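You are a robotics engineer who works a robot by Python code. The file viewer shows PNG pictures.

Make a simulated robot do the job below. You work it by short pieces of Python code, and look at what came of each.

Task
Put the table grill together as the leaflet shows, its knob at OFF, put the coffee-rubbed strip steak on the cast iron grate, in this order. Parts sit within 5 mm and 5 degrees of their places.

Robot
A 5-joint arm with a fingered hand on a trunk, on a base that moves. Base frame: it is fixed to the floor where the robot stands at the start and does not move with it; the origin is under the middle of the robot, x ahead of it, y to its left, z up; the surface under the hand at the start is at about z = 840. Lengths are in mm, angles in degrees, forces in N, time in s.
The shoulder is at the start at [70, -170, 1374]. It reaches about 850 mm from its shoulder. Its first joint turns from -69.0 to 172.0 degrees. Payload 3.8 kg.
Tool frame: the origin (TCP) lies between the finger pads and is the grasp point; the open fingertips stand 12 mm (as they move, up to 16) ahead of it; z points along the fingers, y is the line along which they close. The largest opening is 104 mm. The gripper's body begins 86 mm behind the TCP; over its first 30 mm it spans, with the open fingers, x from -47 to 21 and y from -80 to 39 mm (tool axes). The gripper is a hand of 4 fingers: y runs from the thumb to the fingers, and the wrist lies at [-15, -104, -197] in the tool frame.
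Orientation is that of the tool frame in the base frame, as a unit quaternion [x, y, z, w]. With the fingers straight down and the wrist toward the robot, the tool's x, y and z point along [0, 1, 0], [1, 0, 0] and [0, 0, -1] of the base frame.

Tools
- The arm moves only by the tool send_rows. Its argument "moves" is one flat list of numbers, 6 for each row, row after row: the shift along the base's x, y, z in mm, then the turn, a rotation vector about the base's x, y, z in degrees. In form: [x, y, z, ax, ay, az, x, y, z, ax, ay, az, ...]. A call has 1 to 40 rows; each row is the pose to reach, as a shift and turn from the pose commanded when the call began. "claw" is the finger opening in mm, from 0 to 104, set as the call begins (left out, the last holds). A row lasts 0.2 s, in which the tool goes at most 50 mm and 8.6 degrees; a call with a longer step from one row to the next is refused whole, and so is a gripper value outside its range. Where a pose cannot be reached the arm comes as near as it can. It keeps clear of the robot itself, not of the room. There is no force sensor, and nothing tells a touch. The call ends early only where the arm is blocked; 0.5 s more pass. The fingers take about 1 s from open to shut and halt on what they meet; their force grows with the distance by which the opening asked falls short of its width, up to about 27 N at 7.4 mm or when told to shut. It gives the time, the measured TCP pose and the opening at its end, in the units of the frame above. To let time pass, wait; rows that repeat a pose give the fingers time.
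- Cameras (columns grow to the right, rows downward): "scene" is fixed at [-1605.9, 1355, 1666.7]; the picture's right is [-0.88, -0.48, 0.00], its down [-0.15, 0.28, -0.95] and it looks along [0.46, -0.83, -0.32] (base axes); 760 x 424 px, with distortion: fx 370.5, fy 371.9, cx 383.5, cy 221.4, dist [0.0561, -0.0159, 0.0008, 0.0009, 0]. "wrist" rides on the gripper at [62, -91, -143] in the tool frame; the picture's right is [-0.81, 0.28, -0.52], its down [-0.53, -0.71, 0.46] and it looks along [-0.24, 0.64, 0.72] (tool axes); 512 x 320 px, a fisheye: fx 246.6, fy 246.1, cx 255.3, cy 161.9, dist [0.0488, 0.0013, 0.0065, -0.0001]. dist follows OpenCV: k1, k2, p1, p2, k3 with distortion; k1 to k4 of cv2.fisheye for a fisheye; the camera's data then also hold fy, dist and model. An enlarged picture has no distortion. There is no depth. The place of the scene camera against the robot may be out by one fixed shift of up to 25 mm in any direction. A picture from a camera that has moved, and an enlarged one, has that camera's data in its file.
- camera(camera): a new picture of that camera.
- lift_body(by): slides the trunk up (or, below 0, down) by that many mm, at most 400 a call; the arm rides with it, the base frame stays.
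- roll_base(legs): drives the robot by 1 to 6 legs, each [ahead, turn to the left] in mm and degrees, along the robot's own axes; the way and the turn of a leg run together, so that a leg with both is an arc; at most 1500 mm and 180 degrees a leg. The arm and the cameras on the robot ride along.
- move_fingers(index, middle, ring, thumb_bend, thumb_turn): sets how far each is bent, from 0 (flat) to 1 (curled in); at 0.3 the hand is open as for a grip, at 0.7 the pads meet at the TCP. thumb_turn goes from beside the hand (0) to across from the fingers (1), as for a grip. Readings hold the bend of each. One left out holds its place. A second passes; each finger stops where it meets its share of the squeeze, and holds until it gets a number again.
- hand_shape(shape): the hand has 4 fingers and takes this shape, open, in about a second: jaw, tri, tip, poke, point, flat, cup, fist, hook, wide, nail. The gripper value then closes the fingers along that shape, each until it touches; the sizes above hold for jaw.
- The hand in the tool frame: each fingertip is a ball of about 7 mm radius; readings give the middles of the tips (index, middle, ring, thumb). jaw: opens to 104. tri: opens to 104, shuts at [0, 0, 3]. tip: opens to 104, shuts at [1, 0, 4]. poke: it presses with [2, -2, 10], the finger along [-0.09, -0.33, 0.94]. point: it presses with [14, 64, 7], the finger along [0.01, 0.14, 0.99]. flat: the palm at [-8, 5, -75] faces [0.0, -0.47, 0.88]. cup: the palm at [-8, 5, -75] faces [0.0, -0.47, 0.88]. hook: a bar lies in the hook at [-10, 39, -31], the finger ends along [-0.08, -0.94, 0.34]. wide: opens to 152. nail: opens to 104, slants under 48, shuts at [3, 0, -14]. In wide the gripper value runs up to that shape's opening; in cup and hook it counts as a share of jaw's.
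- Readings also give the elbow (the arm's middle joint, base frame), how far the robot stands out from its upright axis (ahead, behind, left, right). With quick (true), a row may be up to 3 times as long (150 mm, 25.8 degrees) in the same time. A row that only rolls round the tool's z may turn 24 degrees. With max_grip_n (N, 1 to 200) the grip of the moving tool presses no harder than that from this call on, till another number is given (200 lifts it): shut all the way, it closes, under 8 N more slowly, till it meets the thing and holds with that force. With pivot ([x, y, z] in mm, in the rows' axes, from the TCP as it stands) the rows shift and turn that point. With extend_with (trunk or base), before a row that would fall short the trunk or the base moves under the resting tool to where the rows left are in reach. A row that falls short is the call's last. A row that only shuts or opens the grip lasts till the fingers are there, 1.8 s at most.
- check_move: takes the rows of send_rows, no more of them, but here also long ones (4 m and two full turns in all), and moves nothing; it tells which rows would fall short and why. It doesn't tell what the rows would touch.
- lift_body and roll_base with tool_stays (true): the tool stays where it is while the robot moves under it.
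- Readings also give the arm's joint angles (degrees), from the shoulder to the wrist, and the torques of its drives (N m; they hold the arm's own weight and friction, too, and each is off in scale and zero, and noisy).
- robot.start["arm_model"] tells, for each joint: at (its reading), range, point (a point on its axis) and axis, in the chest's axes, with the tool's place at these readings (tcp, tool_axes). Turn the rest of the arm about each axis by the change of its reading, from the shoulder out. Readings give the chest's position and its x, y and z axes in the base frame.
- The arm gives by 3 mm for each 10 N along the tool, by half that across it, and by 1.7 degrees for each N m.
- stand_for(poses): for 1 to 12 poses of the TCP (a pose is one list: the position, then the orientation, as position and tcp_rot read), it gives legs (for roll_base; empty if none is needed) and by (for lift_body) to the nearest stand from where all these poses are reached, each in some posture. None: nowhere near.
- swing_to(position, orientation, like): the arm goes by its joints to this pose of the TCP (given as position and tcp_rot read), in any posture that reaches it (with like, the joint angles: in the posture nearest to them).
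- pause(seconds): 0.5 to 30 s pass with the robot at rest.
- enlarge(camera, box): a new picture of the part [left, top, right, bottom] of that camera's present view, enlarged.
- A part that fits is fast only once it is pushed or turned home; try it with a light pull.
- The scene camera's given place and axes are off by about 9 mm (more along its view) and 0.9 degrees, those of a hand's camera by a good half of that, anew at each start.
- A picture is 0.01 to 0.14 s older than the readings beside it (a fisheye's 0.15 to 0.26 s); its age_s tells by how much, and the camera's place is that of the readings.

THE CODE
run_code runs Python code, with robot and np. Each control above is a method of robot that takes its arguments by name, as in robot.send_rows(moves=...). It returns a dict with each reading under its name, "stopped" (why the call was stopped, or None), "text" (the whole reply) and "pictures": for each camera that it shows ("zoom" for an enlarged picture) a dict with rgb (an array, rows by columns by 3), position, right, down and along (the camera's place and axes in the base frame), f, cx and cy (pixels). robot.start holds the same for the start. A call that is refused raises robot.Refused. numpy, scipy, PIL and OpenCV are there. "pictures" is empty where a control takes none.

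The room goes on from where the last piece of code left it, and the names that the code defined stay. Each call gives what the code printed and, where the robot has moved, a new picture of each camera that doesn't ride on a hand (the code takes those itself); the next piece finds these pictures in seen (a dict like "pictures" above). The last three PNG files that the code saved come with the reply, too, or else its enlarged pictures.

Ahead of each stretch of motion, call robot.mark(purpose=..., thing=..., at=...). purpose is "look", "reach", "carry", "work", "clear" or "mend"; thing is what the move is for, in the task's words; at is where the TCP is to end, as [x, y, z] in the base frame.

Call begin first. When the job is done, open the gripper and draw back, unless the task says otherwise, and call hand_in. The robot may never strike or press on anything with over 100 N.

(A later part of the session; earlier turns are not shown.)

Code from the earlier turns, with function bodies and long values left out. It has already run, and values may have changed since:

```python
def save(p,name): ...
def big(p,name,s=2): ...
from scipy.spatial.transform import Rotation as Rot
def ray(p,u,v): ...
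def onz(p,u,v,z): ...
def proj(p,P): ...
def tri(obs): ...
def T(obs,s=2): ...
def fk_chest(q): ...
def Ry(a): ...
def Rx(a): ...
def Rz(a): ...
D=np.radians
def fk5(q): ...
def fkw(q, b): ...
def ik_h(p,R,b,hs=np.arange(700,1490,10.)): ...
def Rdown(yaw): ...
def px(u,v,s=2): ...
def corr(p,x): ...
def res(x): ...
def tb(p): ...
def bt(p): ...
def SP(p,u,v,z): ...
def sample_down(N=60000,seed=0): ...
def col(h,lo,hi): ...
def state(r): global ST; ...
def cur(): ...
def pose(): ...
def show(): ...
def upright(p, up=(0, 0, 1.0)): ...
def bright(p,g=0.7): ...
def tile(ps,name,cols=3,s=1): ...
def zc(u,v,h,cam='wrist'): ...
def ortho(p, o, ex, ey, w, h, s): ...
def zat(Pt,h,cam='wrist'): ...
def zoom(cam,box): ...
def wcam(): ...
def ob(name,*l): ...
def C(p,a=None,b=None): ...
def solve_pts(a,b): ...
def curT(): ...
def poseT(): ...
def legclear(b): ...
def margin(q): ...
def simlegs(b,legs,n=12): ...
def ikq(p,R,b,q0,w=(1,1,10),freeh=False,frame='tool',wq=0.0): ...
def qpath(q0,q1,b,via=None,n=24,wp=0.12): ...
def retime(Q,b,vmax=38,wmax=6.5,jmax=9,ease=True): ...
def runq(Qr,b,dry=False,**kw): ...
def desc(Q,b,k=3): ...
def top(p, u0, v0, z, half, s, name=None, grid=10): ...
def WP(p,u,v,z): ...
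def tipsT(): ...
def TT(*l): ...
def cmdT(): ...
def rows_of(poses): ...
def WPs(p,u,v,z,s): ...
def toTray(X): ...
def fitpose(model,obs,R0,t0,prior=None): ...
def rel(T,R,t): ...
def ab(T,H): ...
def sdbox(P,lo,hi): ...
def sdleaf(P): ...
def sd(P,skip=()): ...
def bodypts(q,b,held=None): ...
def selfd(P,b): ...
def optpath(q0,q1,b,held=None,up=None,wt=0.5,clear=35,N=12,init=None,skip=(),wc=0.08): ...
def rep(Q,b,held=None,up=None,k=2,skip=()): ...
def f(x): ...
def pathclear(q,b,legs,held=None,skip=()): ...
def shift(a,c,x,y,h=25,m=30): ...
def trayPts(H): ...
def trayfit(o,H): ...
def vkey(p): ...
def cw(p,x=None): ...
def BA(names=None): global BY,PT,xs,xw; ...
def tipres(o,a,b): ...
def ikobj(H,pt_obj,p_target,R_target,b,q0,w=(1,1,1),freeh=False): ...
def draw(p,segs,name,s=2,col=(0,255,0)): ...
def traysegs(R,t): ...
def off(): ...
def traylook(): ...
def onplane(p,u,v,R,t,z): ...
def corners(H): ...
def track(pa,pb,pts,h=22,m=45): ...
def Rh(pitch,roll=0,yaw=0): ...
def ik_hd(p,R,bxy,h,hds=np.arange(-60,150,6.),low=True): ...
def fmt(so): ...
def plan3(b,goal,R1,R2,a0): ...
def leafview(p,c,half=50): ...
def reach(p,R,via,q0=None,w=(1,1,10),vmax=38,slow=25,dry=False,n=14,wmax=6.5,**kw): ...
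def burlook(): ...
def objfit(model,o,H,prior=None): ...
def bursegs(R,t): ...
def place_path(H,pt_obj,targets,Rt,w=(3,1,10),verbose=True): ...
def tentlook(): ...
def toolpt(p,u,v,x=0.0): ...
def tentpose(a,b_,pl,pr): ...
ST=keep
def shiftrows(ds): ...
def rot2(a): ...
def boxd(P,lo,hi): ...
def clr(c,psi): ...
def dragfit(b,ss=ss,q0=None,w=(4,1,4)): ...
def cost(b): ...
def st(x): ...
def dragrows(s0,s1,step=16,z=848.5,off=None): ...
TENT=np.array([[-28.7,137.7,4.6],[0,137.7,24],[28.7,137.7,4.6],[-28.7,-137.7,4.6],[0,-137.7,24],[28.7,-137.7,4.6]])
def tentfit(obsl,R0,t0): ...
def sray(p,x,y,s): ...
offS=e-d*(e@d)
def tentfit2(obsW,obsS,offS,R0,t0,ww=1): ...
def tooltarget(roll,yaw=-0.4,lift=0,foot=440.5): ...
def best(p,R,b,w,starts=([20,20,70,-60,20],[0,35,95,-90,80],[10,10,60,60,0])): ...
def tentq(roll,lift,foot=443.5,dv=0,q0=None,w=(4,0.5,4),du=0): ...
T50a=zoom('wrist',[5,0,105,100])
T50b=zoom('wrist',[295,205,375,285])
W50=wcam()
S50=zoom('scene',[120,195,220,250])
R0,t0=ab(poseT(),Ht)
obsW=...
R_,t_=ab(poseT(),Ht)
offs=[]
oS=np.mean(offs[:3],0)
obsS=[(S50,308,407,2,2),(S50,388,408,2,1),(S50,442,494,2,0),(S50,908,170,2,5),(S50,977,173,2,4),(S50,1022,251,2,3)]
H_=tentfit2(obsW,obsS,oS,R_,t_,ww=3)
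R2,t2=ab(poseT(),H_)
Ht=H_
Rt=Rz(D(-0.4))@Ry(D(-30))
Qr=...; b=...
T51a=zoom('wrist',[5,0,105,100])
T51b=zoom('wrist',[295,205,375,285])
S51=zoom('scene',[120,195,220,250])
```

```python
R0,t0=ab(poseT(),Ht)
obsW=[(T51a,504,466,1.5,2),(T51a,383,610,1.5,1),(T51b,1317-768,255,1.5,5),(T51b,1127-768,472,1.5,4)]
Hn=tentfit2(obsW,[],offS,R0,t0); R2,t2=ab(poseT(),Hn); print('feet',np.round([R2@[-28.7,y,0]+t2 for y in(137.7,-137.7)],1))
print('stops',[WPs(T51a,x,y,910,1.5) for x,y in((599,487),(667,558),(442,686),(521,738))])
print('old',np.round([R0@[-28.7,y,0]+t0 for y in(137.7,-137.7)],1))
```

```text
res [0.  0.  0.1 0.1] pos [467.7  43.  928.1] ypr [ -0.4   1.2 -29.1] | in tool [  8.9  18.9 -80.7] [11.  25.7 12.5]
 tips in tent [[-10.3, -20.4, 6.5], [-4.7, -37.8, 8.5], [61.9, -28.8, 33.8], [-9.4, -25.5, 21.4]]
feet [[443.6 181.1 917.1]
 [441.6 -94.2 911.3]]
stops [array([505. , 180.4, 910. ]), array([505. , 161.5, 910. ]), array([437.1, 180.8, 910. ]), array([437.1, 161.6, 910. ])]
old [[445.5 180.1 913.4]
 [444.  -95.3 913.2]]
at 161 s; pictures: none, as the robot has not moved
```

```python
Qr,b=place_path(Ht,[-28.7,0,0],[[444.3,42.4,908],[444,42.4,901],[443.8,42.4,897],[443.8,42.4,896]],Rt,w=(2,1,3))
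runq(Qr,b); print(ST['fingertips'],ST['joint torques'])
r=state(robot.send_rows(moves=[0]*6,claw=45,max_grip_n=8)); show(); print(ST['fingertips'],tipsT())
T52a=zoom('wrist',[5,20,125,140]); T52b=zoom('wrist',[295,205,375,285]); tile([bright(T52a),bright(T52b)],'t.png',2,1.5)
S52=zoom('scene',[120,195,220,250]); big(bright(S52),'s.png',2)
```

```text
offset [ 0.8 -1.4 -1.8] last [ 25.5  17.6  54.2 -96.5   4.8] [-0. -0.  0.] [ 0.4 -0.2 -0.1]
t 161.8 stopped None | tcp(table) [453.6  16.6 920.8] w 7.8 | base(table) [ -57.6  200.  1471.9] hd 21.28 | q [ 25.6  17.6  54.4 -96.6   4.9] | model err [-0.2  2.3  1.3] [-0.  -0.1  0.1]
[[9.3, 6.2, 2.6], [-10.0, 7.3, 2.8], [-26.1, -4.5, -66.2], [0.2, -7.9, 1.2]] [12.01, 2.65, -0.85, 4.39, 0.04, 0.05, 0.07]
t 163.7 stopped None | tcp(table) [449.5  18.2 930.9] w 45.2 | base(table) [ -65.8  200.5 1471.6] hd 21.26 | q [ 25.2  17.7  56.4 -97.9   5.1] | model err [-3.3  1.3 -3.1] [-0.   0.2  0.1]
[[8.4, 23.9, 2.8], [-7.4, 28.8, 2.6], [-24.9, -7.5, -55.9], [-1.0, -30.9, 3.3]] [[462.1  22.1 909.1]
 [467.7   6.6 910.3]
 [489.1  12.4 977.8]
 [426.8  20.5 952. ]]
at 164 s; pictures: scene, t.png, s.png
```

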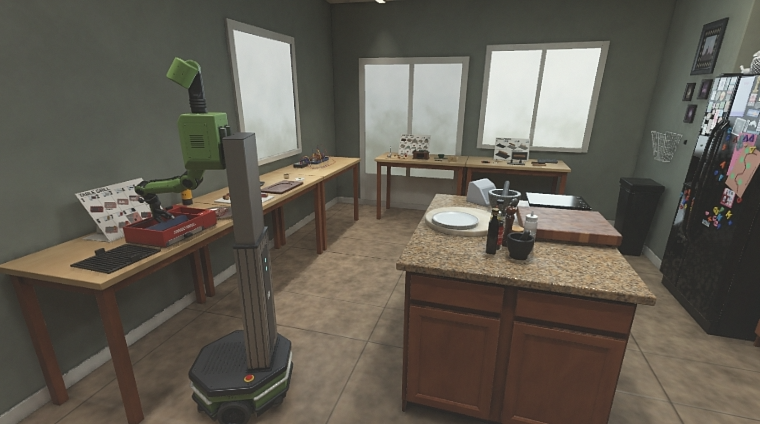

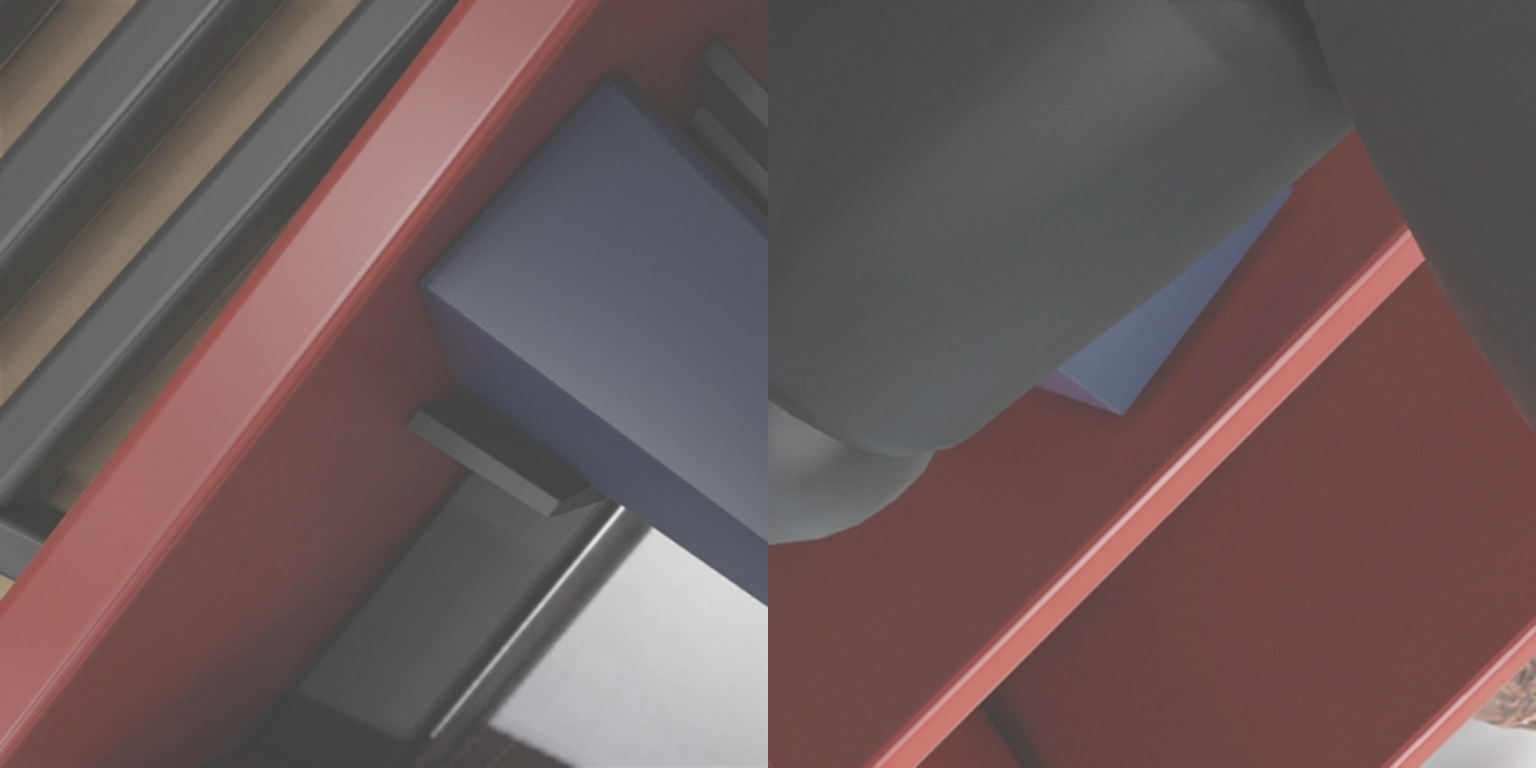

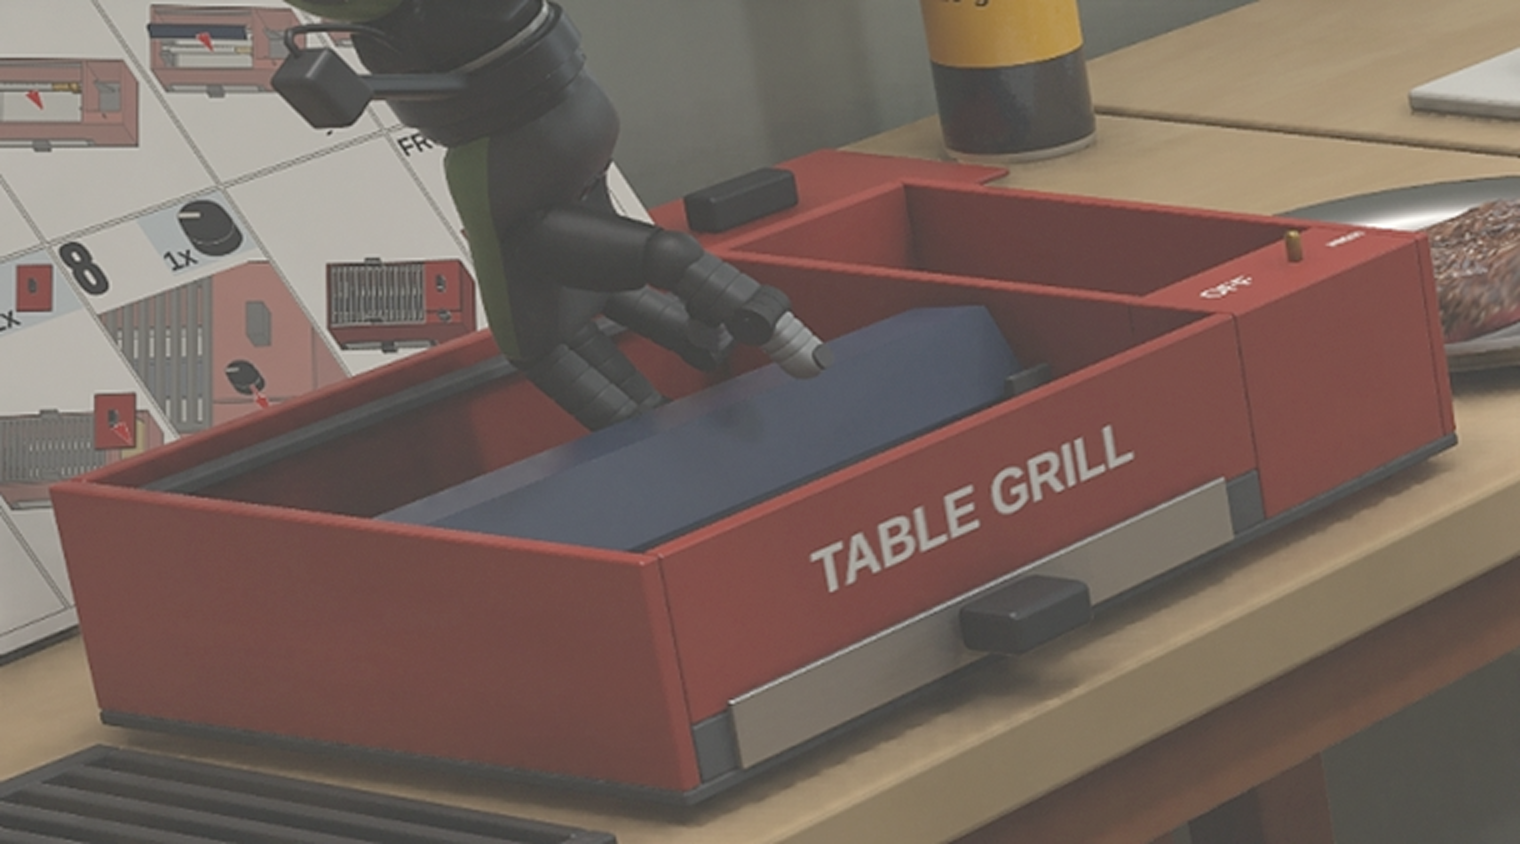

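```python
q,_=curT(); b=[-57.6,200,21.28,1471.9]; tipI=np.array([8.4,23.9,2.8])
print(cmdT(),Rot.from_matrix(poseT()[1]@Rdown(0).T).as_euler('ZXY',degrees=True))
Qr=[]; qq=q
for (u_,v_,z_,th) in ((463,27,909.5,49),(466,42,909.5,47),(470,60,909,44),(475,78,908,41),(480,94,905,38),(484,106,901,35),(487,112,897,33)):
    R=Rz(D(6))@Rx(D(-16))@Ry(D(th))@Rdown(0)
    qq,_,e,a=ikobj((np.eye(3),np.zeros(3)),tipI,[u_,v_,z_],R,b,qq,w=(1,2,1)); Qr.append(qq)
    p,Rr,_,W=fkw(qq,b); print(np.round(qq),np.round(a,1),'mid',np.round(p+Rr@[-7.4,28.8,2.6]),'th',np.round(p+Rr@[-1,-31,3]),'knuckle',np.round(p+Rr@[20,33,-68]))
```

```text
[453.3  17.3 920.9] [  8.2 -17.3  50.5]
[ 23.  18.  61. -99.   8.] [-1.9  0.   0.4] mid [468.  11. 911.] th [427.  27. 952.] knuckle [520.  57. 943.]
[ 22.  17.  63. -99.   8.] [-0.9 -0.   0.2] mid [471.  26. 911.] th [428.  41. 951.] knuckle [521.  71. 946.]
[ 21.  15.  66. -98.   9.] [ 0.4  0.  -0.1] mid [475.  44. 910.] th [430.  57. 948.] knuckle [523.  89. 949.]
[ 20.  14.  69. -96.  10.] [ 2.   0.1 -0.2] mid [480.  62. 909.] th [434.  73. 945.] knuckle [526. 106. 951.]
[ 19.  13.  70. -93.  11.] [ 3.5  0.1 -0.2] mid [486.  78. 906.] th [437.  88. 940.] knuckle [528. 121. 952.]
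[ 18.  12.  72. -90.  11.] [ 4.8  0.2 -0.1] mid [490.  90. 901.] th [439.  98. 933.] knuckle [529. 132. 951.]
[ 17.  12.  72. -88.  12.] [5.6 0.3 0.1] mid [493.  97. 897.] th [441. 103. 928.] knuckle [530. 138. 949.]
at 164 s; pictures: scene
```

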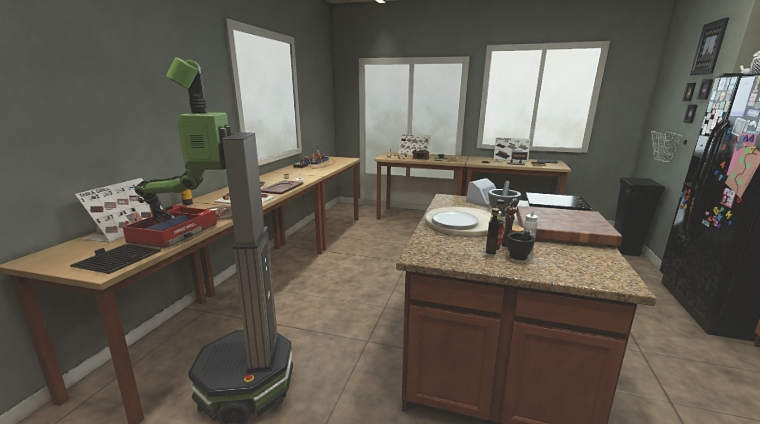

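```python
robot.mark(purpose='clear',thing='heat tent',at=bt([490,115,960]).tolist())
Qr=[]; qq=q
for (u_,v_,z_,th) in ((462.5,22,910.5,50),(463,28,910.5,49),(466,43,910.5,47),(470,60,910,44),(475,78,909,41),(480,94,906,38),(484,106,902,35),(487,112,898,33)):
    R=Rz(D(6))@Rx(D(-16))@Ry(D(th))@Rdown(0)
    qq,_,e,a=ikobj((np.eye(3),np.zeros(3)),tipI,[u_,v_,z_],R,b,qq,w=(1,2,1)); Qr.append(qq)
runq(Qr,b); print(tipsT(),ST['joint torques'])
W53=wcam(); big(bright(W53),'w.png',3)
S53=zoom('scene',[120,195,220,250]); big(bright(S53),'s.png',2)
```

```text
t 165.8 stopped None | tcp(table) [468.7 104.3 913.5] w 46.0 | base(table) [ -57.   198.5 1472.9] hd 21.28 | q [ 18.3  11.5  71.3 -88.6  11.1] | model err [1.9 0.1 2.5] [-0.1 -0.1 -0.1]
[[489.5 111.5 892.4]
 [491.9  95.2 895.7]
 [495.   91.8 967.8]
 [441.6 103.8 928. ]] [12.91, 1.75, -0.99, 5.0, 0.05, 0.17, 0.14]
at 166 s; pictures: scene, w.png, s.png
```

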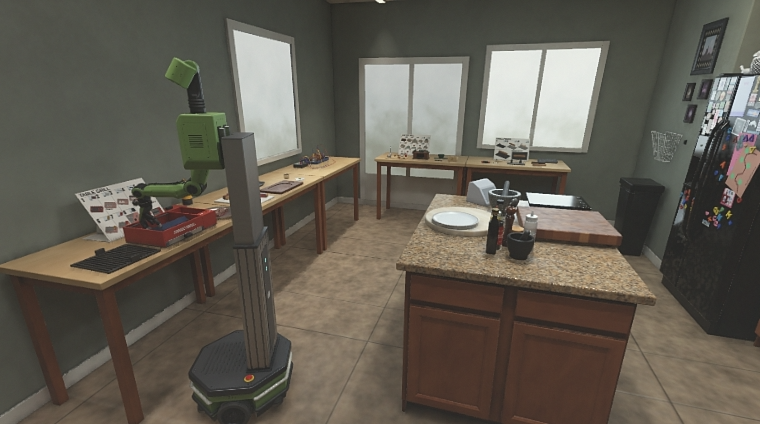

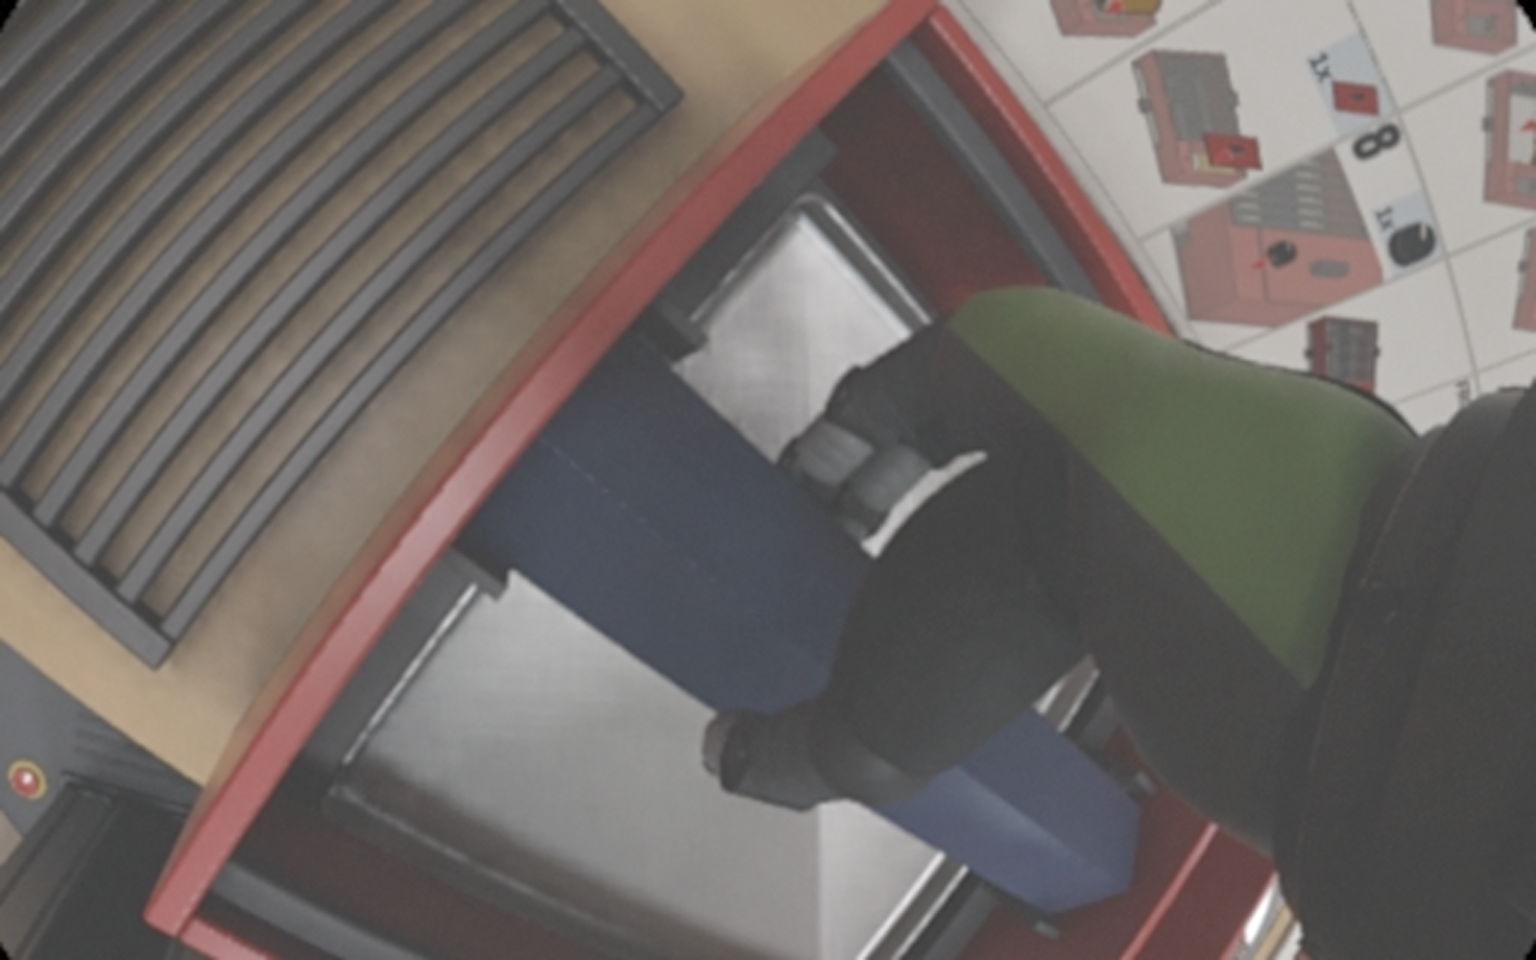

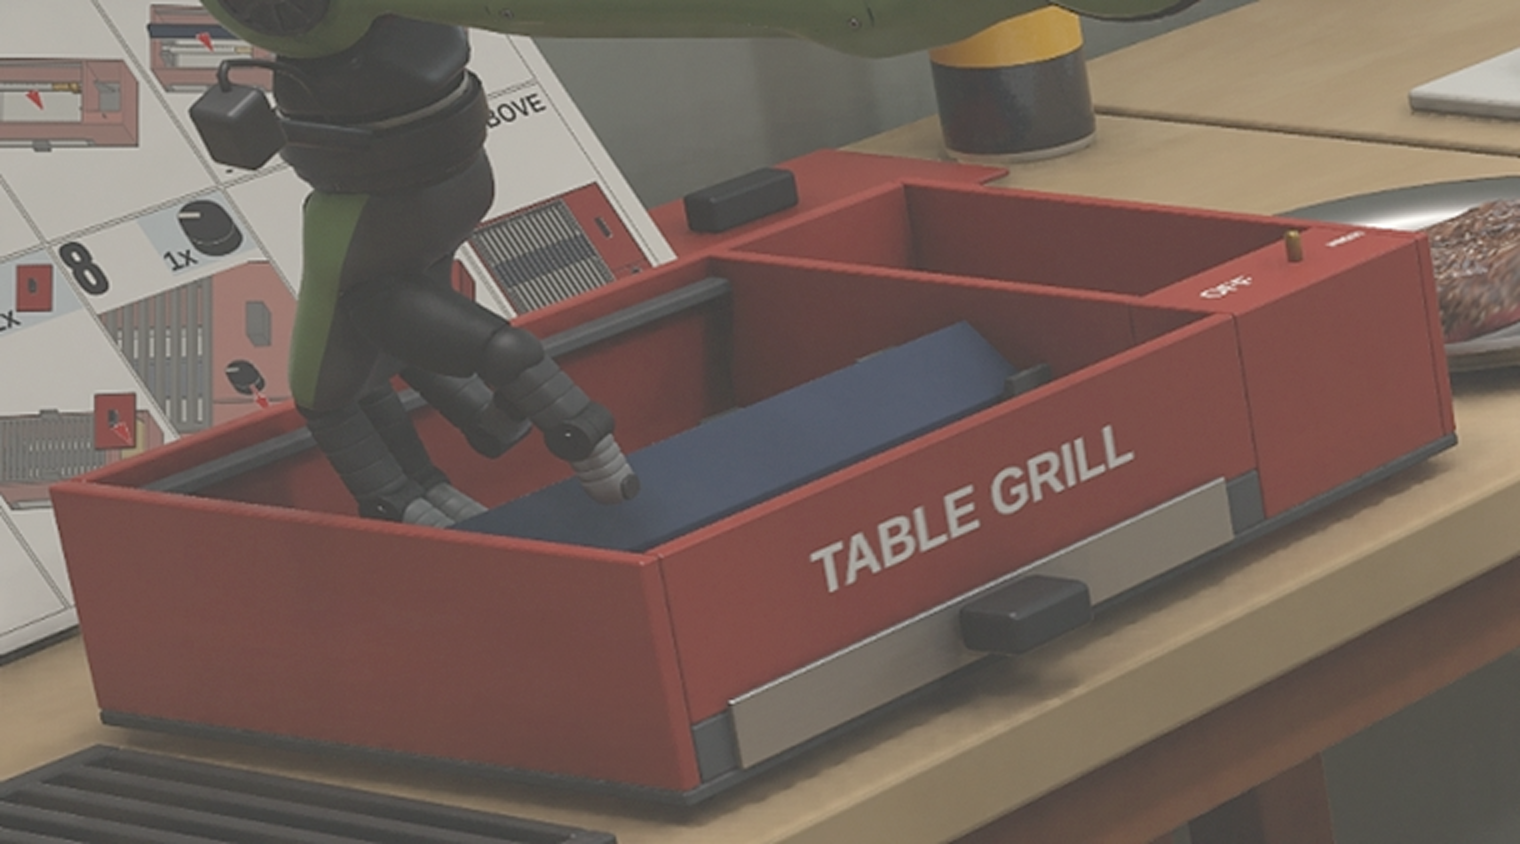

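```python
r=state(robot.send_rows(moves=shiftrows([[3,0,1],[6,0,3],[8,0,5]]),claw=100,max_grip_n=200)); show(); print(tipsT())
q,b=curT(); p0,R0=poseT(); qq=q; Qr=[]
for d,th in (([1,2,12],32),([2,8,38],29),([4,18,68],25),([6,28,88],22),([7,32,95],21)):
    R=Rz(D(6))@Rx(D(-9))@Ry(D(th))@Rdown(0)
    qq,_,e,a=ikq(p0+d,R,b,qq,w=(1,1,1)); Qr.append(qq); p,Rr,_,_=fkw(qq,b); print(np.round(a,1),np.round(p+Rr@[8,57,3]))
runq(Qr,b)
W54=wcam(); big(bright(W54),'w.png',3)
S54=zoom('scene',[120,195,220,250]); big(bright(S54),'s.png',2)
```

```text
t 166.8 stopped None | tcp(table) [477.4 103.6 920.5] w 98.1 | base(table) [ -57.5  198.5 1472.9] hd 21.27 | q [ 19.7  11.7  70.4 -89.1  10.7] | model err [0.4 0.5 1.7] [-0.  -0.1 -0.1]
[[522.5 111.3 884.7]
 [525.1  93.5 887.4]
 [503.7  91.2 974.9]
 [427.1 104.2 950.1]]
[-0.2 -1.2  0.8] [525. 112. 899.]
[-0.1 -0.9  0.6] [527. 119. 927.]
[-0.  -0.1  0.1] [531. 130. 961.]
[ 0.1  0.8 -0.5] [534. 142. 983.]
[ 0.2  1.2 -0.8] [536. 146. 991.]
t 168.2 stopped None | tcp(table) [ 484.5  135.4 1016. ] w 97.1 | base(table) [ -59.1  198.9 1471.8] hd 21.27 | q [ 15.3  11.3  96.8 -98.4  12.5] | model err [-1.3 -0.5  0.1] [-0.1 -0.1 -0. ]
at 168 s; pictures: scene, w.png, s.png
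```

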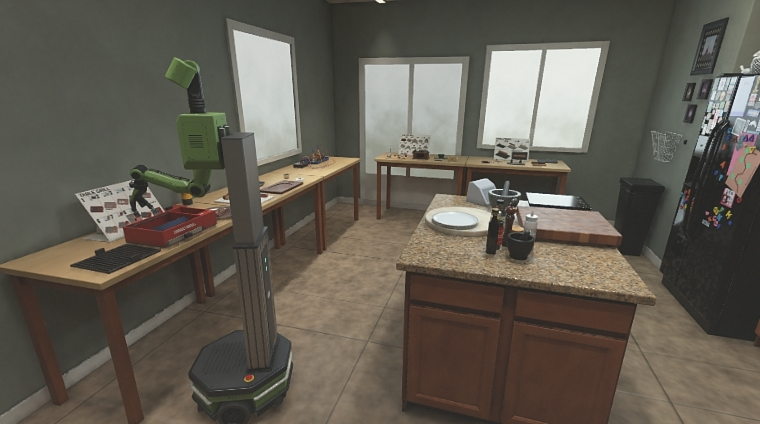

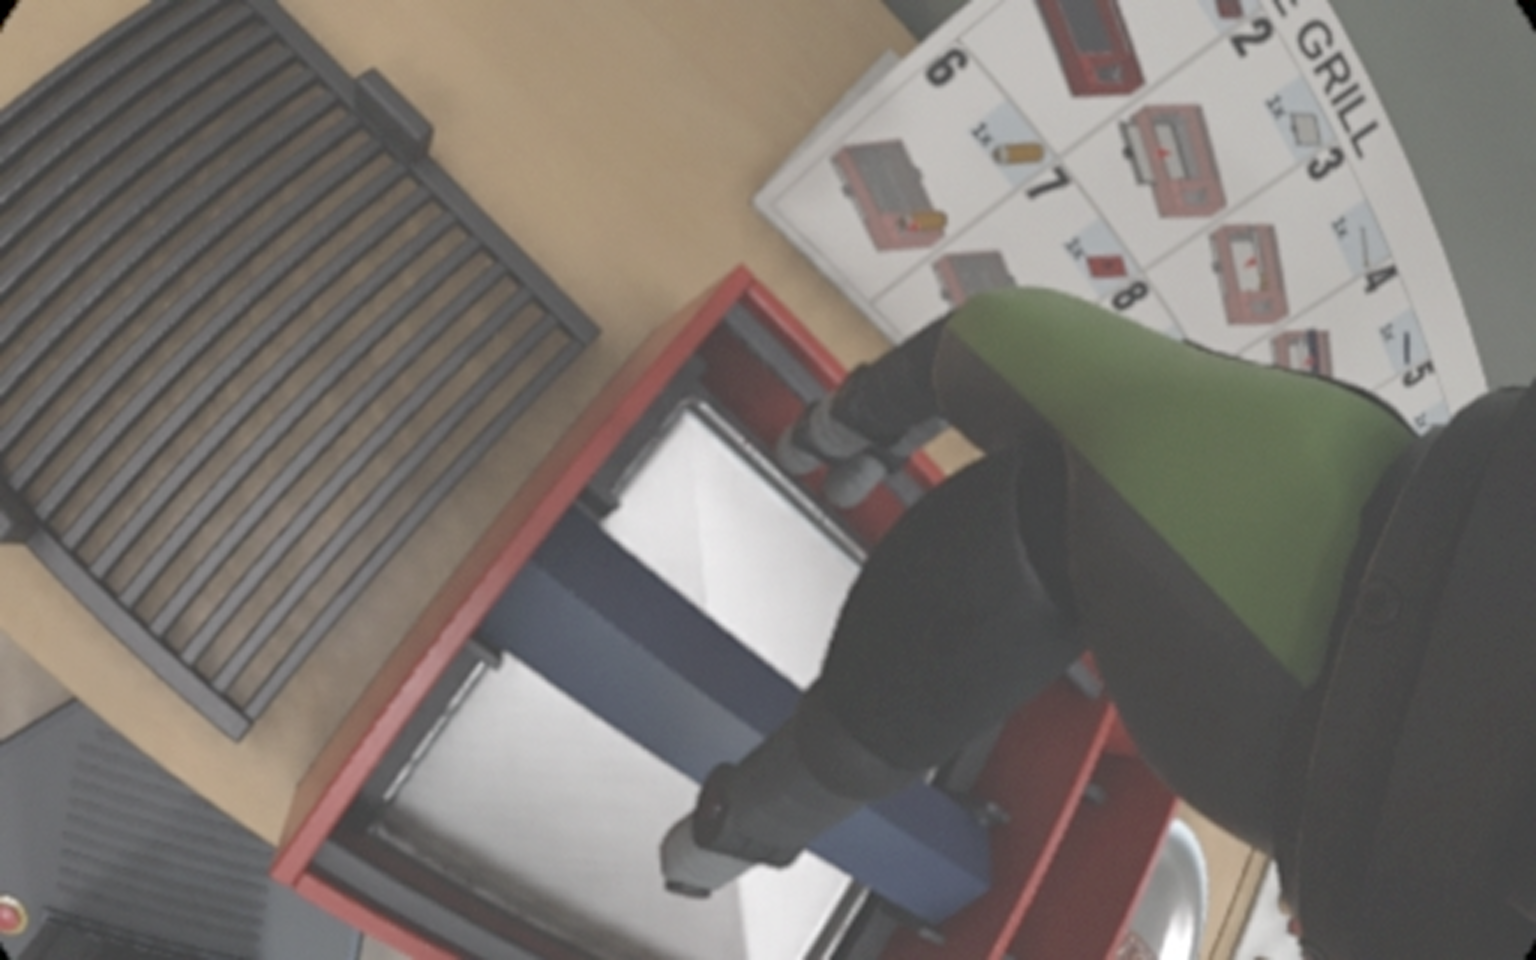

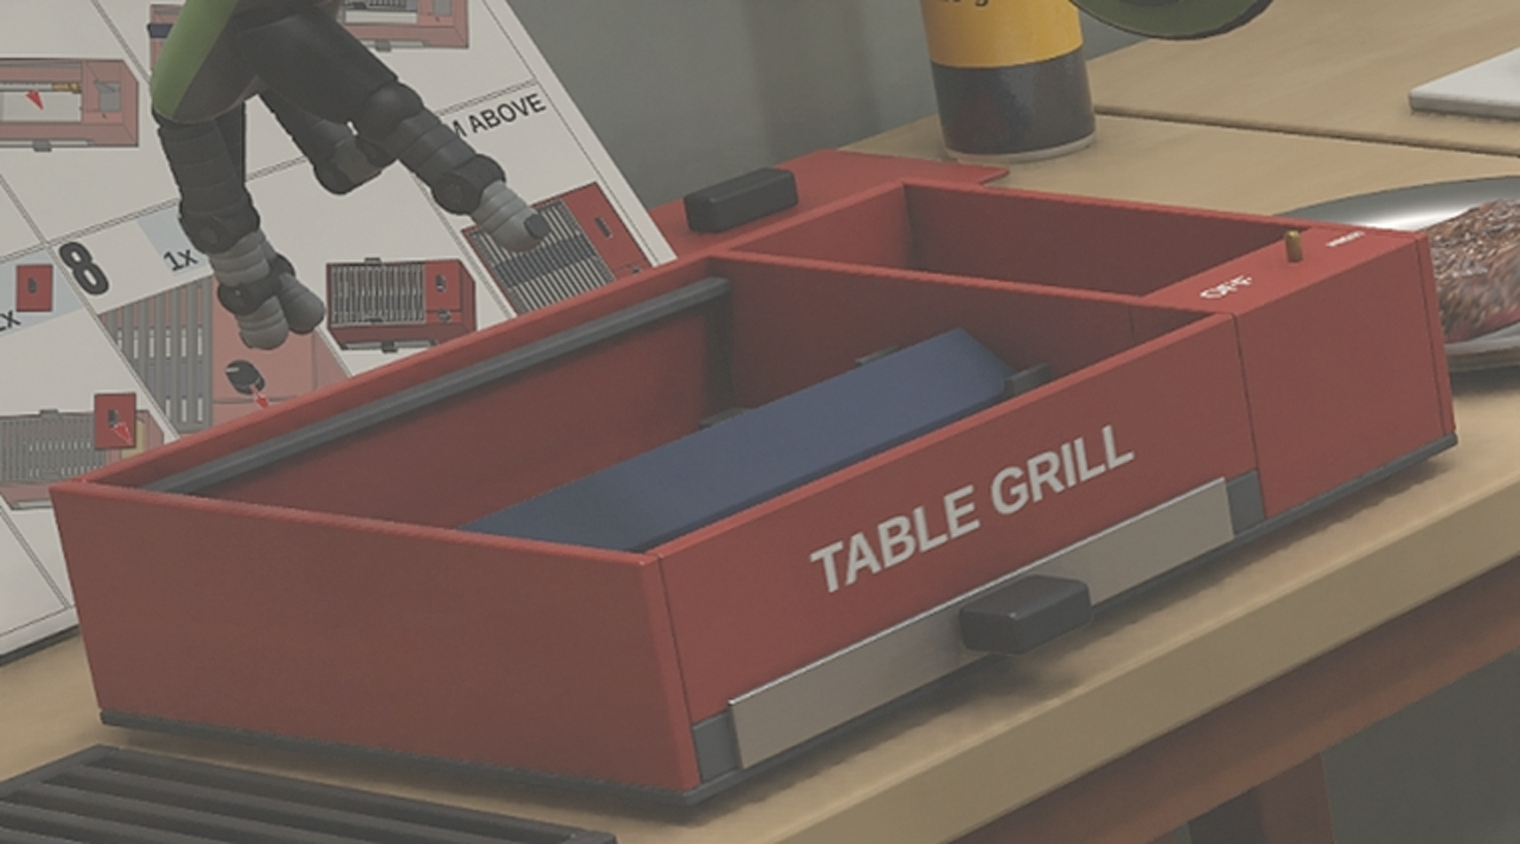

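```python
T54a=zoom('wrist',[140,145,230,235]); T54b=zoom('wrist',[270,240,350,320]); tile([bright(T54a),bright(T54b)],'t.png',2,1.5)
G54a=zoom('wrist',[100,10,160,70]); G54b=zoom('wrist',[160,80,220,140]); G54c=zoom('wrist',[40,195,100,255]); G54d=zoom('wrist',[0,130,60,190])
tile([bright(G54a),bright(G54b),bright(G54c),bright(G54d)],'g.png',2,1.5)
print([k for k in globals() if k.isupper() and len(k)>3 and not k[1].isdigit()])
```

```text
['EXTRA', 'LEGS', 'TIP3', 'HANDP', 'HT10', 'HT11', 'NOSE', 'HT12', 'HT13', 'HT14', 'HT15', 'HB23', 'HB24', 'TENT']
at 168 s; pictures: t.png, g.png
```

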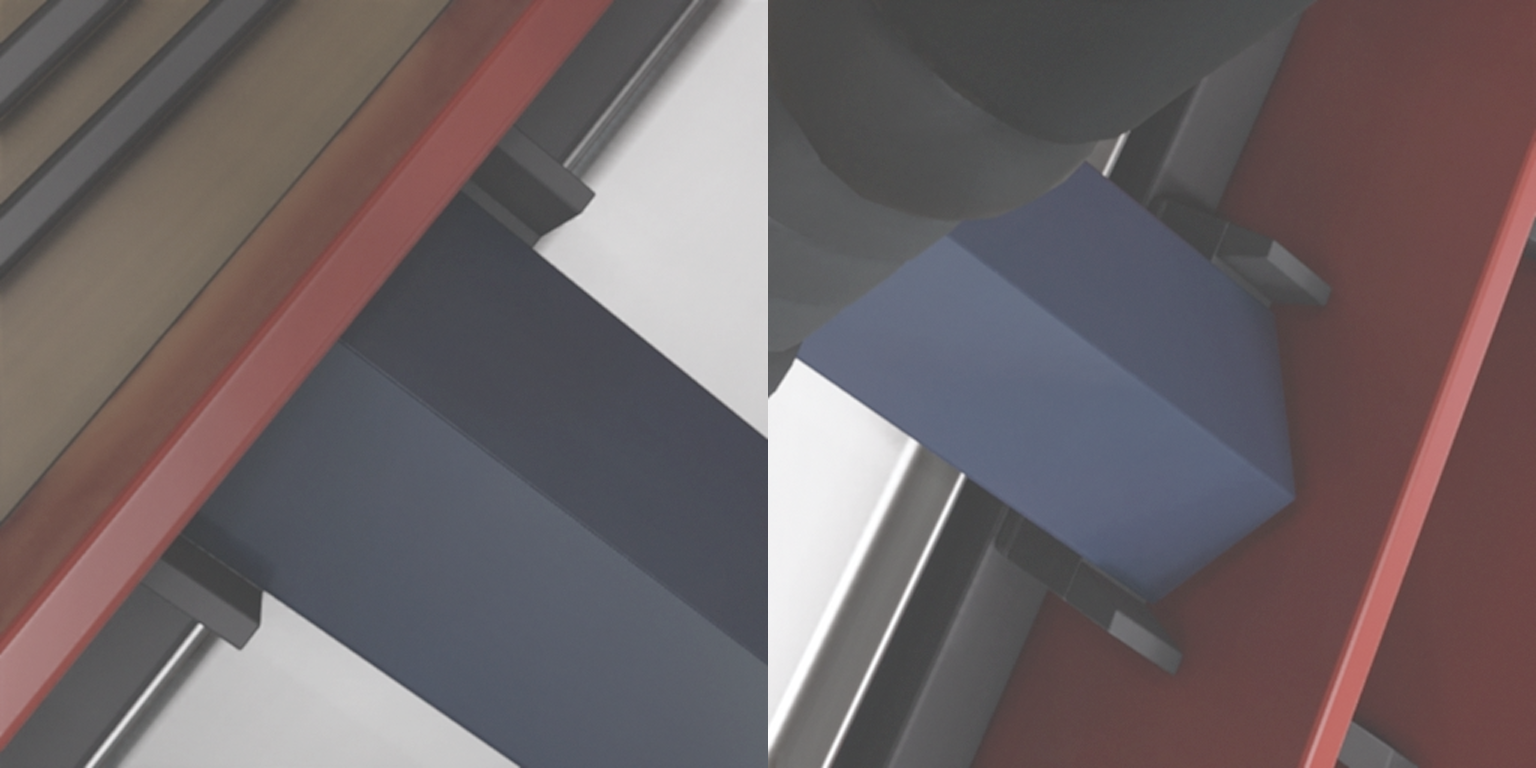

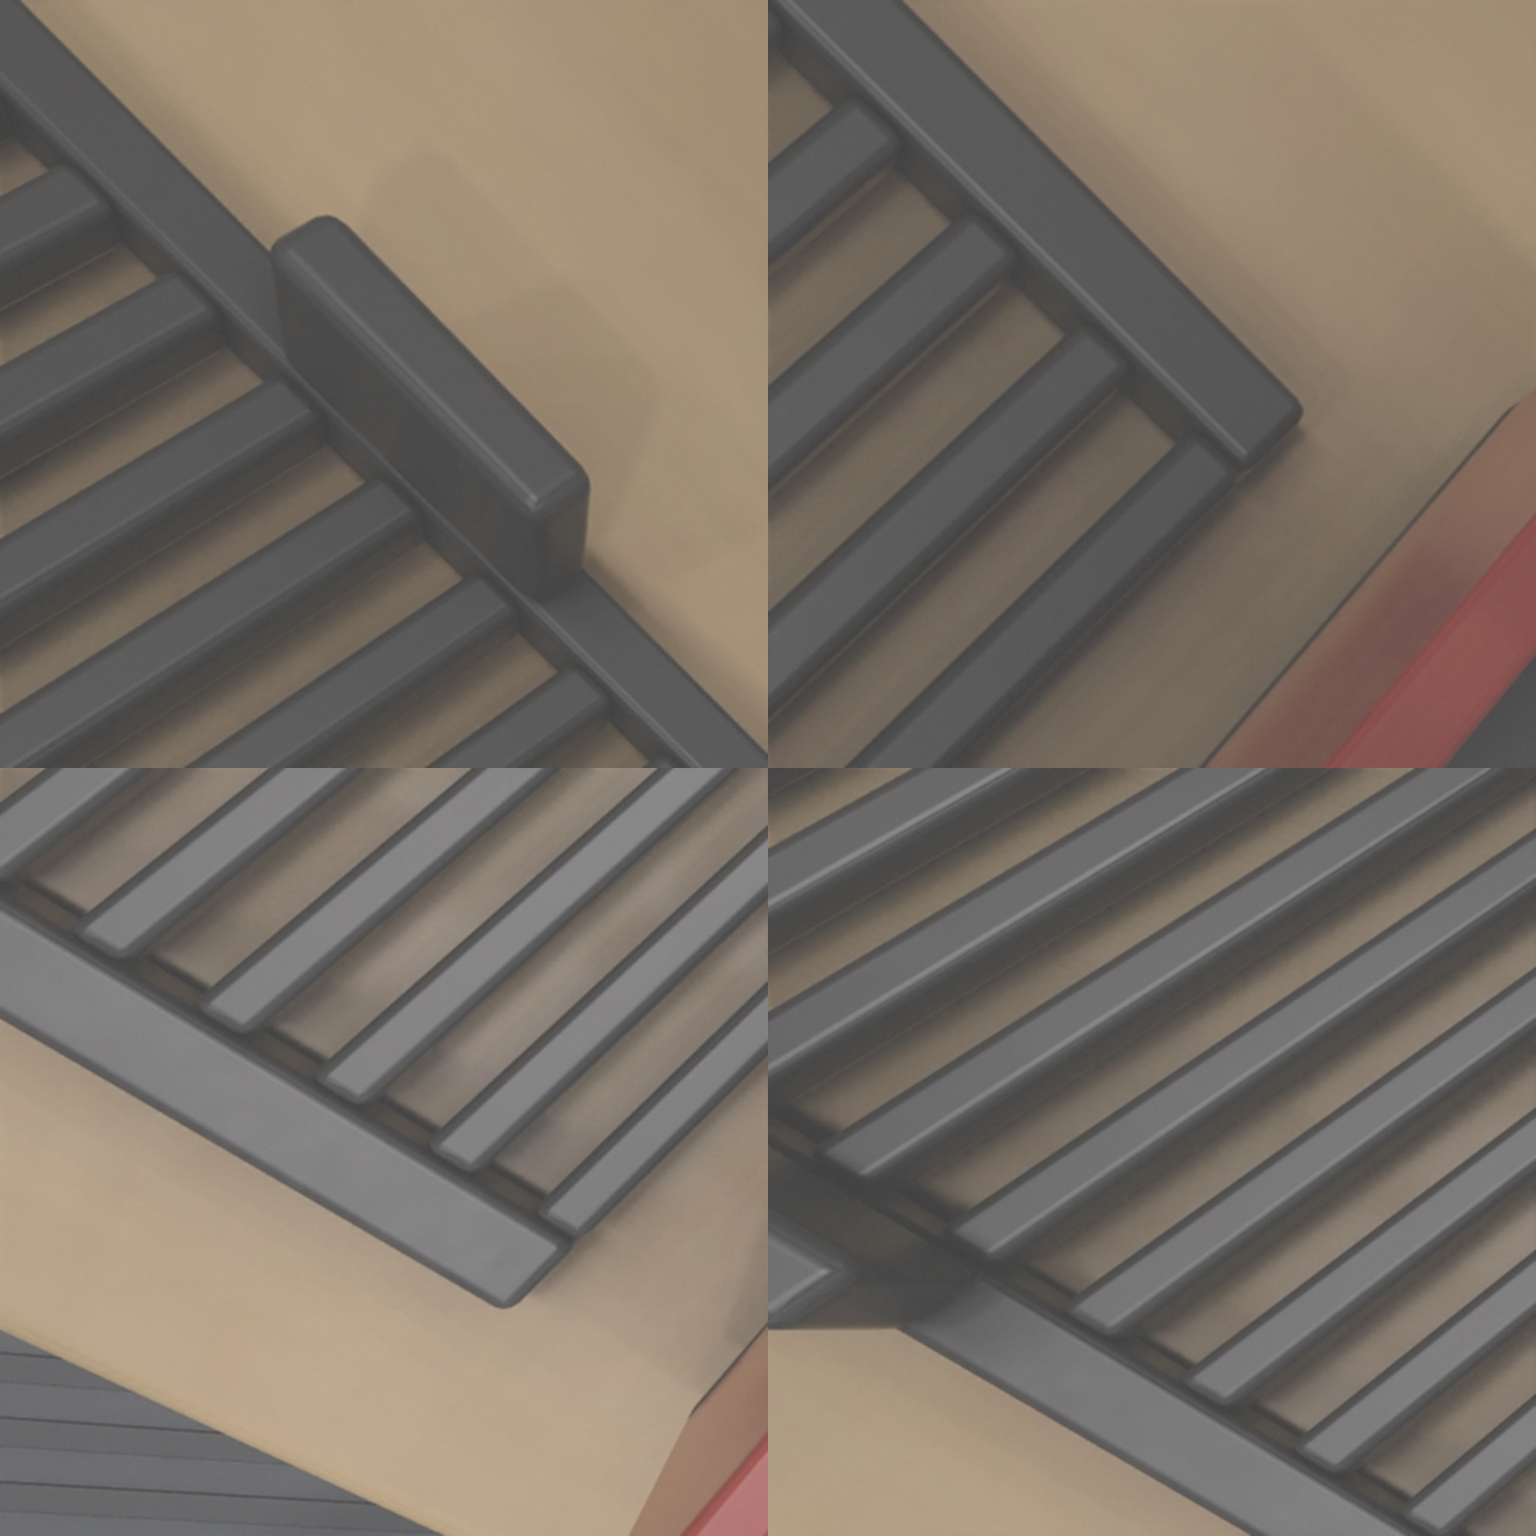

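```python
print('tent nose',WPs(T54b,1296-768,497,921,1.5),WPs(T54b,1272-768,307,901.6,1.5),WPs(T54b,1158-768,602,901.6,1.5))
print('tent left',WPs(T54a,343,343,921,1.5),WPs(T54a,535,245,901.6,1.5),WPs(T54a,262,590,901.6,1.5))
print('stops',WPs(T54b,1270-768,254,910,1.5),WPs(T54b,1122-768,612,910,1.5),WPs(T54a,580,212,910,1.5),WPs(T54a,260,625,910,1.5))
zt=850.5
c=lambda x,y:WPs(G54c,x,y-768,zt,1.5)
print('front rail',c(505,1309),c(574,1247),c(0,1018),c(0,905))
E=np.array([c(*xy) for xy in((78,937),(128,962),(200,1010),(250,1036),(318,1080),(367,1106),(430,1150),(478,1174),(538,1215),(583,1238))]); print(np.round(E[:,:2],1).tolist(),np.round(np.diff(E[:,1]),1))
print('back rail',WPs(G54b,1305-768,411,zt,1.5),WPs(G54b,1243-768,470,zt,1.5),WPs(G54b,905-768,0,zt,1.5))
print('lug base',WPs(G54a,542,603,zt,1.5),WPs(G54a,582,565,zt,1.5),WPs(G54a,287,355,zt,1.5))
for z in (868,872,876): print(z,WPs(G54a,541,515,z,1.5),WPs(G54a,592,480,z,1.5),WPs(G54a,268,251,z,1.5),WPs(G54a,330,212,z,1.5))
print('rail bottom',WPs(G54b,1304-768,431,841.7,1.5))
```

```text
tent nose [471.4 -99.2 921. ] [501.2 -97.1 901.6] [442.6 -99.  901.6]
tent left [472.2 178.2 921. ] [502.2 162.3 901.6] [442.6 162.9 901.6]
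stops [507.4 -81.3 910. ] [437.7 -81.6 910. ] [508.1 161.8 910. ] [438.9 162.  910. ]
front rail [344.7 220.3 850.5] [355.3 219.  850.5] [348.1 291.4 850.5] [359.2 301.4 850.5]
[[360.1, 292.5], [360.3, 286.2], [359.3, 276.0], [359.4, 269.3], [358.6, 259.3], [358.6, 252.5], [357.5, 242.5], [357.7, 235.6], [356.7, 225.8], [356.8, 219.0]] [ -6.2 -10.3  -6.6 -10.   -6.9 -10.   -6.9  -9.8  -6.8]
back rail [584.8 207.1 850.5] [573.7 207.9 850.5] [588.8 268.8 850.5]
lug base [582.6 324.7 850.5] [591.8 325.3 850.5] [584.4 368.3 850.5]
868 [585.  327.4 868. ] [594.7 327.  868. ] [586.1 371.  868. ] [596.9 370.8 868. ]
872 [583.1 325.9 872. ] [592.6 325.5 872. ] [584.2 368.9 872. ] [594.9 368.8 872. ]
876 [581.2 324.5 876. ] [590.6 324.1 876. ] [582.2 366.9 876. ] [592.8 366.8 876. ]
rail bottom [586.7 205.4 841.7]
at 168 s; pictures: none, as the robot has not moved
```

```python
GY=-3.2
def gratepose(phi,front,yaw=GY,lever=(234.5,17.0)):
    "TCP for the grate tilted by phi about its front bottom edge's middle 'front'"
    R=Rz(D(yaw))@Ry(D(-phi)); return np.array(front,float)+R@np.array([lever[0],0,lever[1]])
front0=np.array([352.6,358.5,841.7]); print(gratepose(0,front0))
for bb in ([-55,520,-1.5,1380],[-55,480,2,1380],[-55,535,-3.2,1380]):
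    qq=np.array([25,0,60,-50,0.]); print(bb)
    for phi in (0,20,40,60,75,90):
        qq,_,e,a=ikq(gratepose(phi,front0),Rh(-phi-6,0,GY),bb,qq,w=(1,1,1)); P=bodypts(qq,bb)[0]
        print('  ',phi,np.round(qq),np.round(a,1),'self %d'%(selfd(P[:,:3],bb)-P[:,3]).min())
q,b=curT(); legs=plan3(b,[-55,520,-1.5],30,40,[70,270]); print(legs); pathclear(q,b,legs); pathclear(q,[*b[:3],1380],legs)
```

```text
[586.7 345.4 858.7]
[-55, 520, -1.5, 1380]
   0 [ 25.   0.  63. -45.   1.] [ 0.   0.7 -0.5] self 63
   20 [ 11.   0.  89. -37.   1.] [ 0.   1.  -0.7] self 37
   40 [ -3.   0. 104. -19.   1.] [ 0.   1.3 -1. ] self 42
   60 [-16.  -0. 110.   8.  -1.] [-0.   1.1 -1. ] self 24
   75 [-23.  -1. 108.  33.  -2.] [-0.   0.3 -0.3] self -15
   90 [-26.  -2.  99.  60.  -2.] [-0.  -0.5  0.7] self -30
[-55, 480, 2, 1380]
   0 [ 23.   0.  66. -46.   4.] [ 0.2  2.6 -1.8] self 56
   20 [  9.   0.  91. -37.   3.] [ 0.2  3.7 -2.5] self 38
   40 [ -4.  -1. 106. -19.   0.] [-0.   4.1 -3.1] self 36
   60 [-17.  -4. 111.   9.  -5.] [-0.2  2.2 -2.2] self 9
   75 [-24.  -9. 108.  35.  -7.] [-0.2 -1.4  1.9] self -29
   90 [-27. -10.  97.  64.  -5.] [-1.4 -3.6  4.9] self -41
[-55, 535, -3.2, 1380]
   0 [ 26.  -0.  61. -44.  -0.] [-0.  0. -0.] self 66
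   20 [ 11.  -0.  88. -36.  -0.] [-0.  0. -0.] self 35
   40 [ -2.  -0. 104. -19.  -0.] [ 0. -0.  0.] self 42
   60 [-15.  -0. 110.   8.  -0.] [ 0.  -0.1  0.1] self 28
   75 [-22.  -0. 107.  33.  -0.] [-0.  -0.2  0.2] self -7
   90 [-25.  -0.  99.  60.  -0.] [-0.  -0.2  0.2] self -18
[[42.73151535528183, 81.61118273520397], [243.69868416987893, 0.0], [72.87187768968448, -104.38127592031162]]
leg clear 92 arm clear 54 at step 0 end [-55.  520.   -1.5] base u range -96 -40
leg clear 92 arm clear -38 at step 0 end [-55.  520.   -1.5] base u range -96 -40
at 168 s; pictures: none, as the robot has not moved
```

```python
for bb in ([-120,538,-3.2,1340],[-140,538,-3.2,1310],[-120,538,-3.2,1380]):
    qq=np.array([25,0,60,-50,0.]); print(bb)
    for phi,dz in ((0,0),(30,0),(60,0),(90,0),(90,70)):
        qq,_,e,a=ikq(gratepose(phi,front0)+[0,0,dz],Rh(-phi-6,0,GY),bb,qq,w=(1,1,1)); P=bodypts(qq,bb)[0]
        print('  ',phi,dz,np.round(qq),np.round(a,1),'self %d'%(selfd(P[:,:3],bb)-P[:,3]).min(),np.round(fkw(qq,bb)[2]))
```

```text
[-120, 538, -3.2, 1340]
   0 0 [ 40.  -0.  44. -41.   0.] [ 0.   0.1 -0. ] self 124 [ 183.  352. 1101.]
   30 0 [ 17.  -0.  89. -33.  -0.] [-0.   0.1 -0. ] self 39 [  66.  359. 1023.]
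   60 0 [ -3.  -0. 107.  -1.  -0.] [ 0.  -0.1  0.1] self 36 [-50. 367. 999.]
   90 0 [-17.  -1. 102.  48.  -0.] [-0.  -0.3  0.4] self 17 [-129.  373. 1006.]
   90 70 [-18.  -1. 116.  34.   0.] [-0.1 -0.4  1.1] self 11 [-134.  376. 1008.]
[-140, 538, -3.2, 1310]
   0 0 [ 45.  -0.  42. -44.   0.] [ 0.   0.1 -0.1] self 141 [ 181.  352. 1091.]
   30 0 [ 21.  -0.  89. -37.  -0.] [-0.   0.1 -0.1] self 49 [  70.  358. 1004.]
   60 0 [  1.  -1. 109.  -7.  -1.] [ 0.  -0.1  0.1] self 38 [-45. 367. 971.]
   90 0 [-14.  -1. 106.  42.  -0.] [-0.  -0.7  0.9] self 30 [-134.  375.  974.]
   90 70 [-14.  -2. 119.  28.   0.] [-0.2 -0.7  2.2] self 21 [-130.  381.  973.]
[-120, 538, -3.2, 1380]
   0 0 [ 46.  -0.  26. -28.   0.] [ 0.   0.1 -0. ] self 144 [ 203.  351. 1163.]
   30 0 [ 16.  -0.  82. -25.  -0.] [-0.   0.1 -0. ] self 38 [  62.  359. 1061.]
   60 0 [ -4.  -0. 100.   7.  -0.] [ 0.  -0.1  0.1] self 43 [ -53.  367. 1039.]
   90 0 [-15.  -0.  92.  56.  -0.] [-0.  -0.3  0.3] self 26 [-119.  371. 1044.]
   90 70 [-18.  -1. 108.  42.  -0.] [-0.  -0.4  0.6] self 12 [-133.  374. 1047.]
at 168 s; pictures: none, as the robot has not moved
```

```python
pl=gratepose(0,front0); robot.mark(purpose='reach',thing='cast iron grate',at=bt(pl).tolist())
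bG=[-110,537,-3.2,1350]
qpre,_,e,a=ikq(pl+[-5,0,70],Rh(-6,0,GY),bG,np.array([35,0,60,-50,0.]),w=(1,1,1)); print(qpre,a)
q,b=curT(); Qr=retime(qpath(q,qpre,b,via=[],n=8) if False else np.array([q+(qpre-q)*s for s in np.linspace(0,1,9)]),b,vmax=40); rep(Qr,b,k=2)
legs=plan3(b,bG[:3],30,40,[80,270]); print(legs); pathclear(qpre,b,legs)
runq(Qr,b,claw=44)
r=state(robot.roll_base(legs=legs)); show()
```

```text
[ 35.8  -0.1  64.5 -57.4  -0. ] [ 0.   0.1 -0.1]
[17, 10, 95, -96, 12] [497, 146, 1015] clr 53(0) self 87 tilt 20
[23, 7, 85, -84, 8] [550, 193, 1017] clr 59(0) self 83 tilt 13
[28, 4, 76, -72, 4] [599, 243, 1026] clr 87(2) self 88 tilt 4
[34, 1, 67, -60, 1] [641, 297, 1045] clr 130(1) self 101 tilt 4
[36, 0, 65, -57, 0] [650, 311, 1050] clr 143(1) self 106 tilt 6
[[48.40706948809977, 92.4506926754873], [264.39720814737876, 0.0], [81.62610709146456, -116.92078586059496]]
leg clear 126 arm clear 143 at step 0 end [-110.   537.    -3.2] base u range -152 -40
t 170.2 stopped None | tcp(table) [ 649.2  309.9 1050.7] w 44.1 | base(table) [ -59.1  199.2 1471.8] hd 21.27 | q [ 35.8  -0.1  64.7 -57.9  -0.3] | model err [-0.6  0.4 -0.4] [-0.1 -0.1 -0.1]
t 180.9 stopped None | tcp(table) [ 584.8  328.9 1049.7] w 44.1 | base(table) [ -98.5  543.6 1471.9] hd -5.15 | q [ 35.5  -0.2  64.9 -57.5  -0.2] | model err [-0.4  0.7 -0.3] [-0.1  0.  -0.1]
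at 181 s; pictures: scene
```

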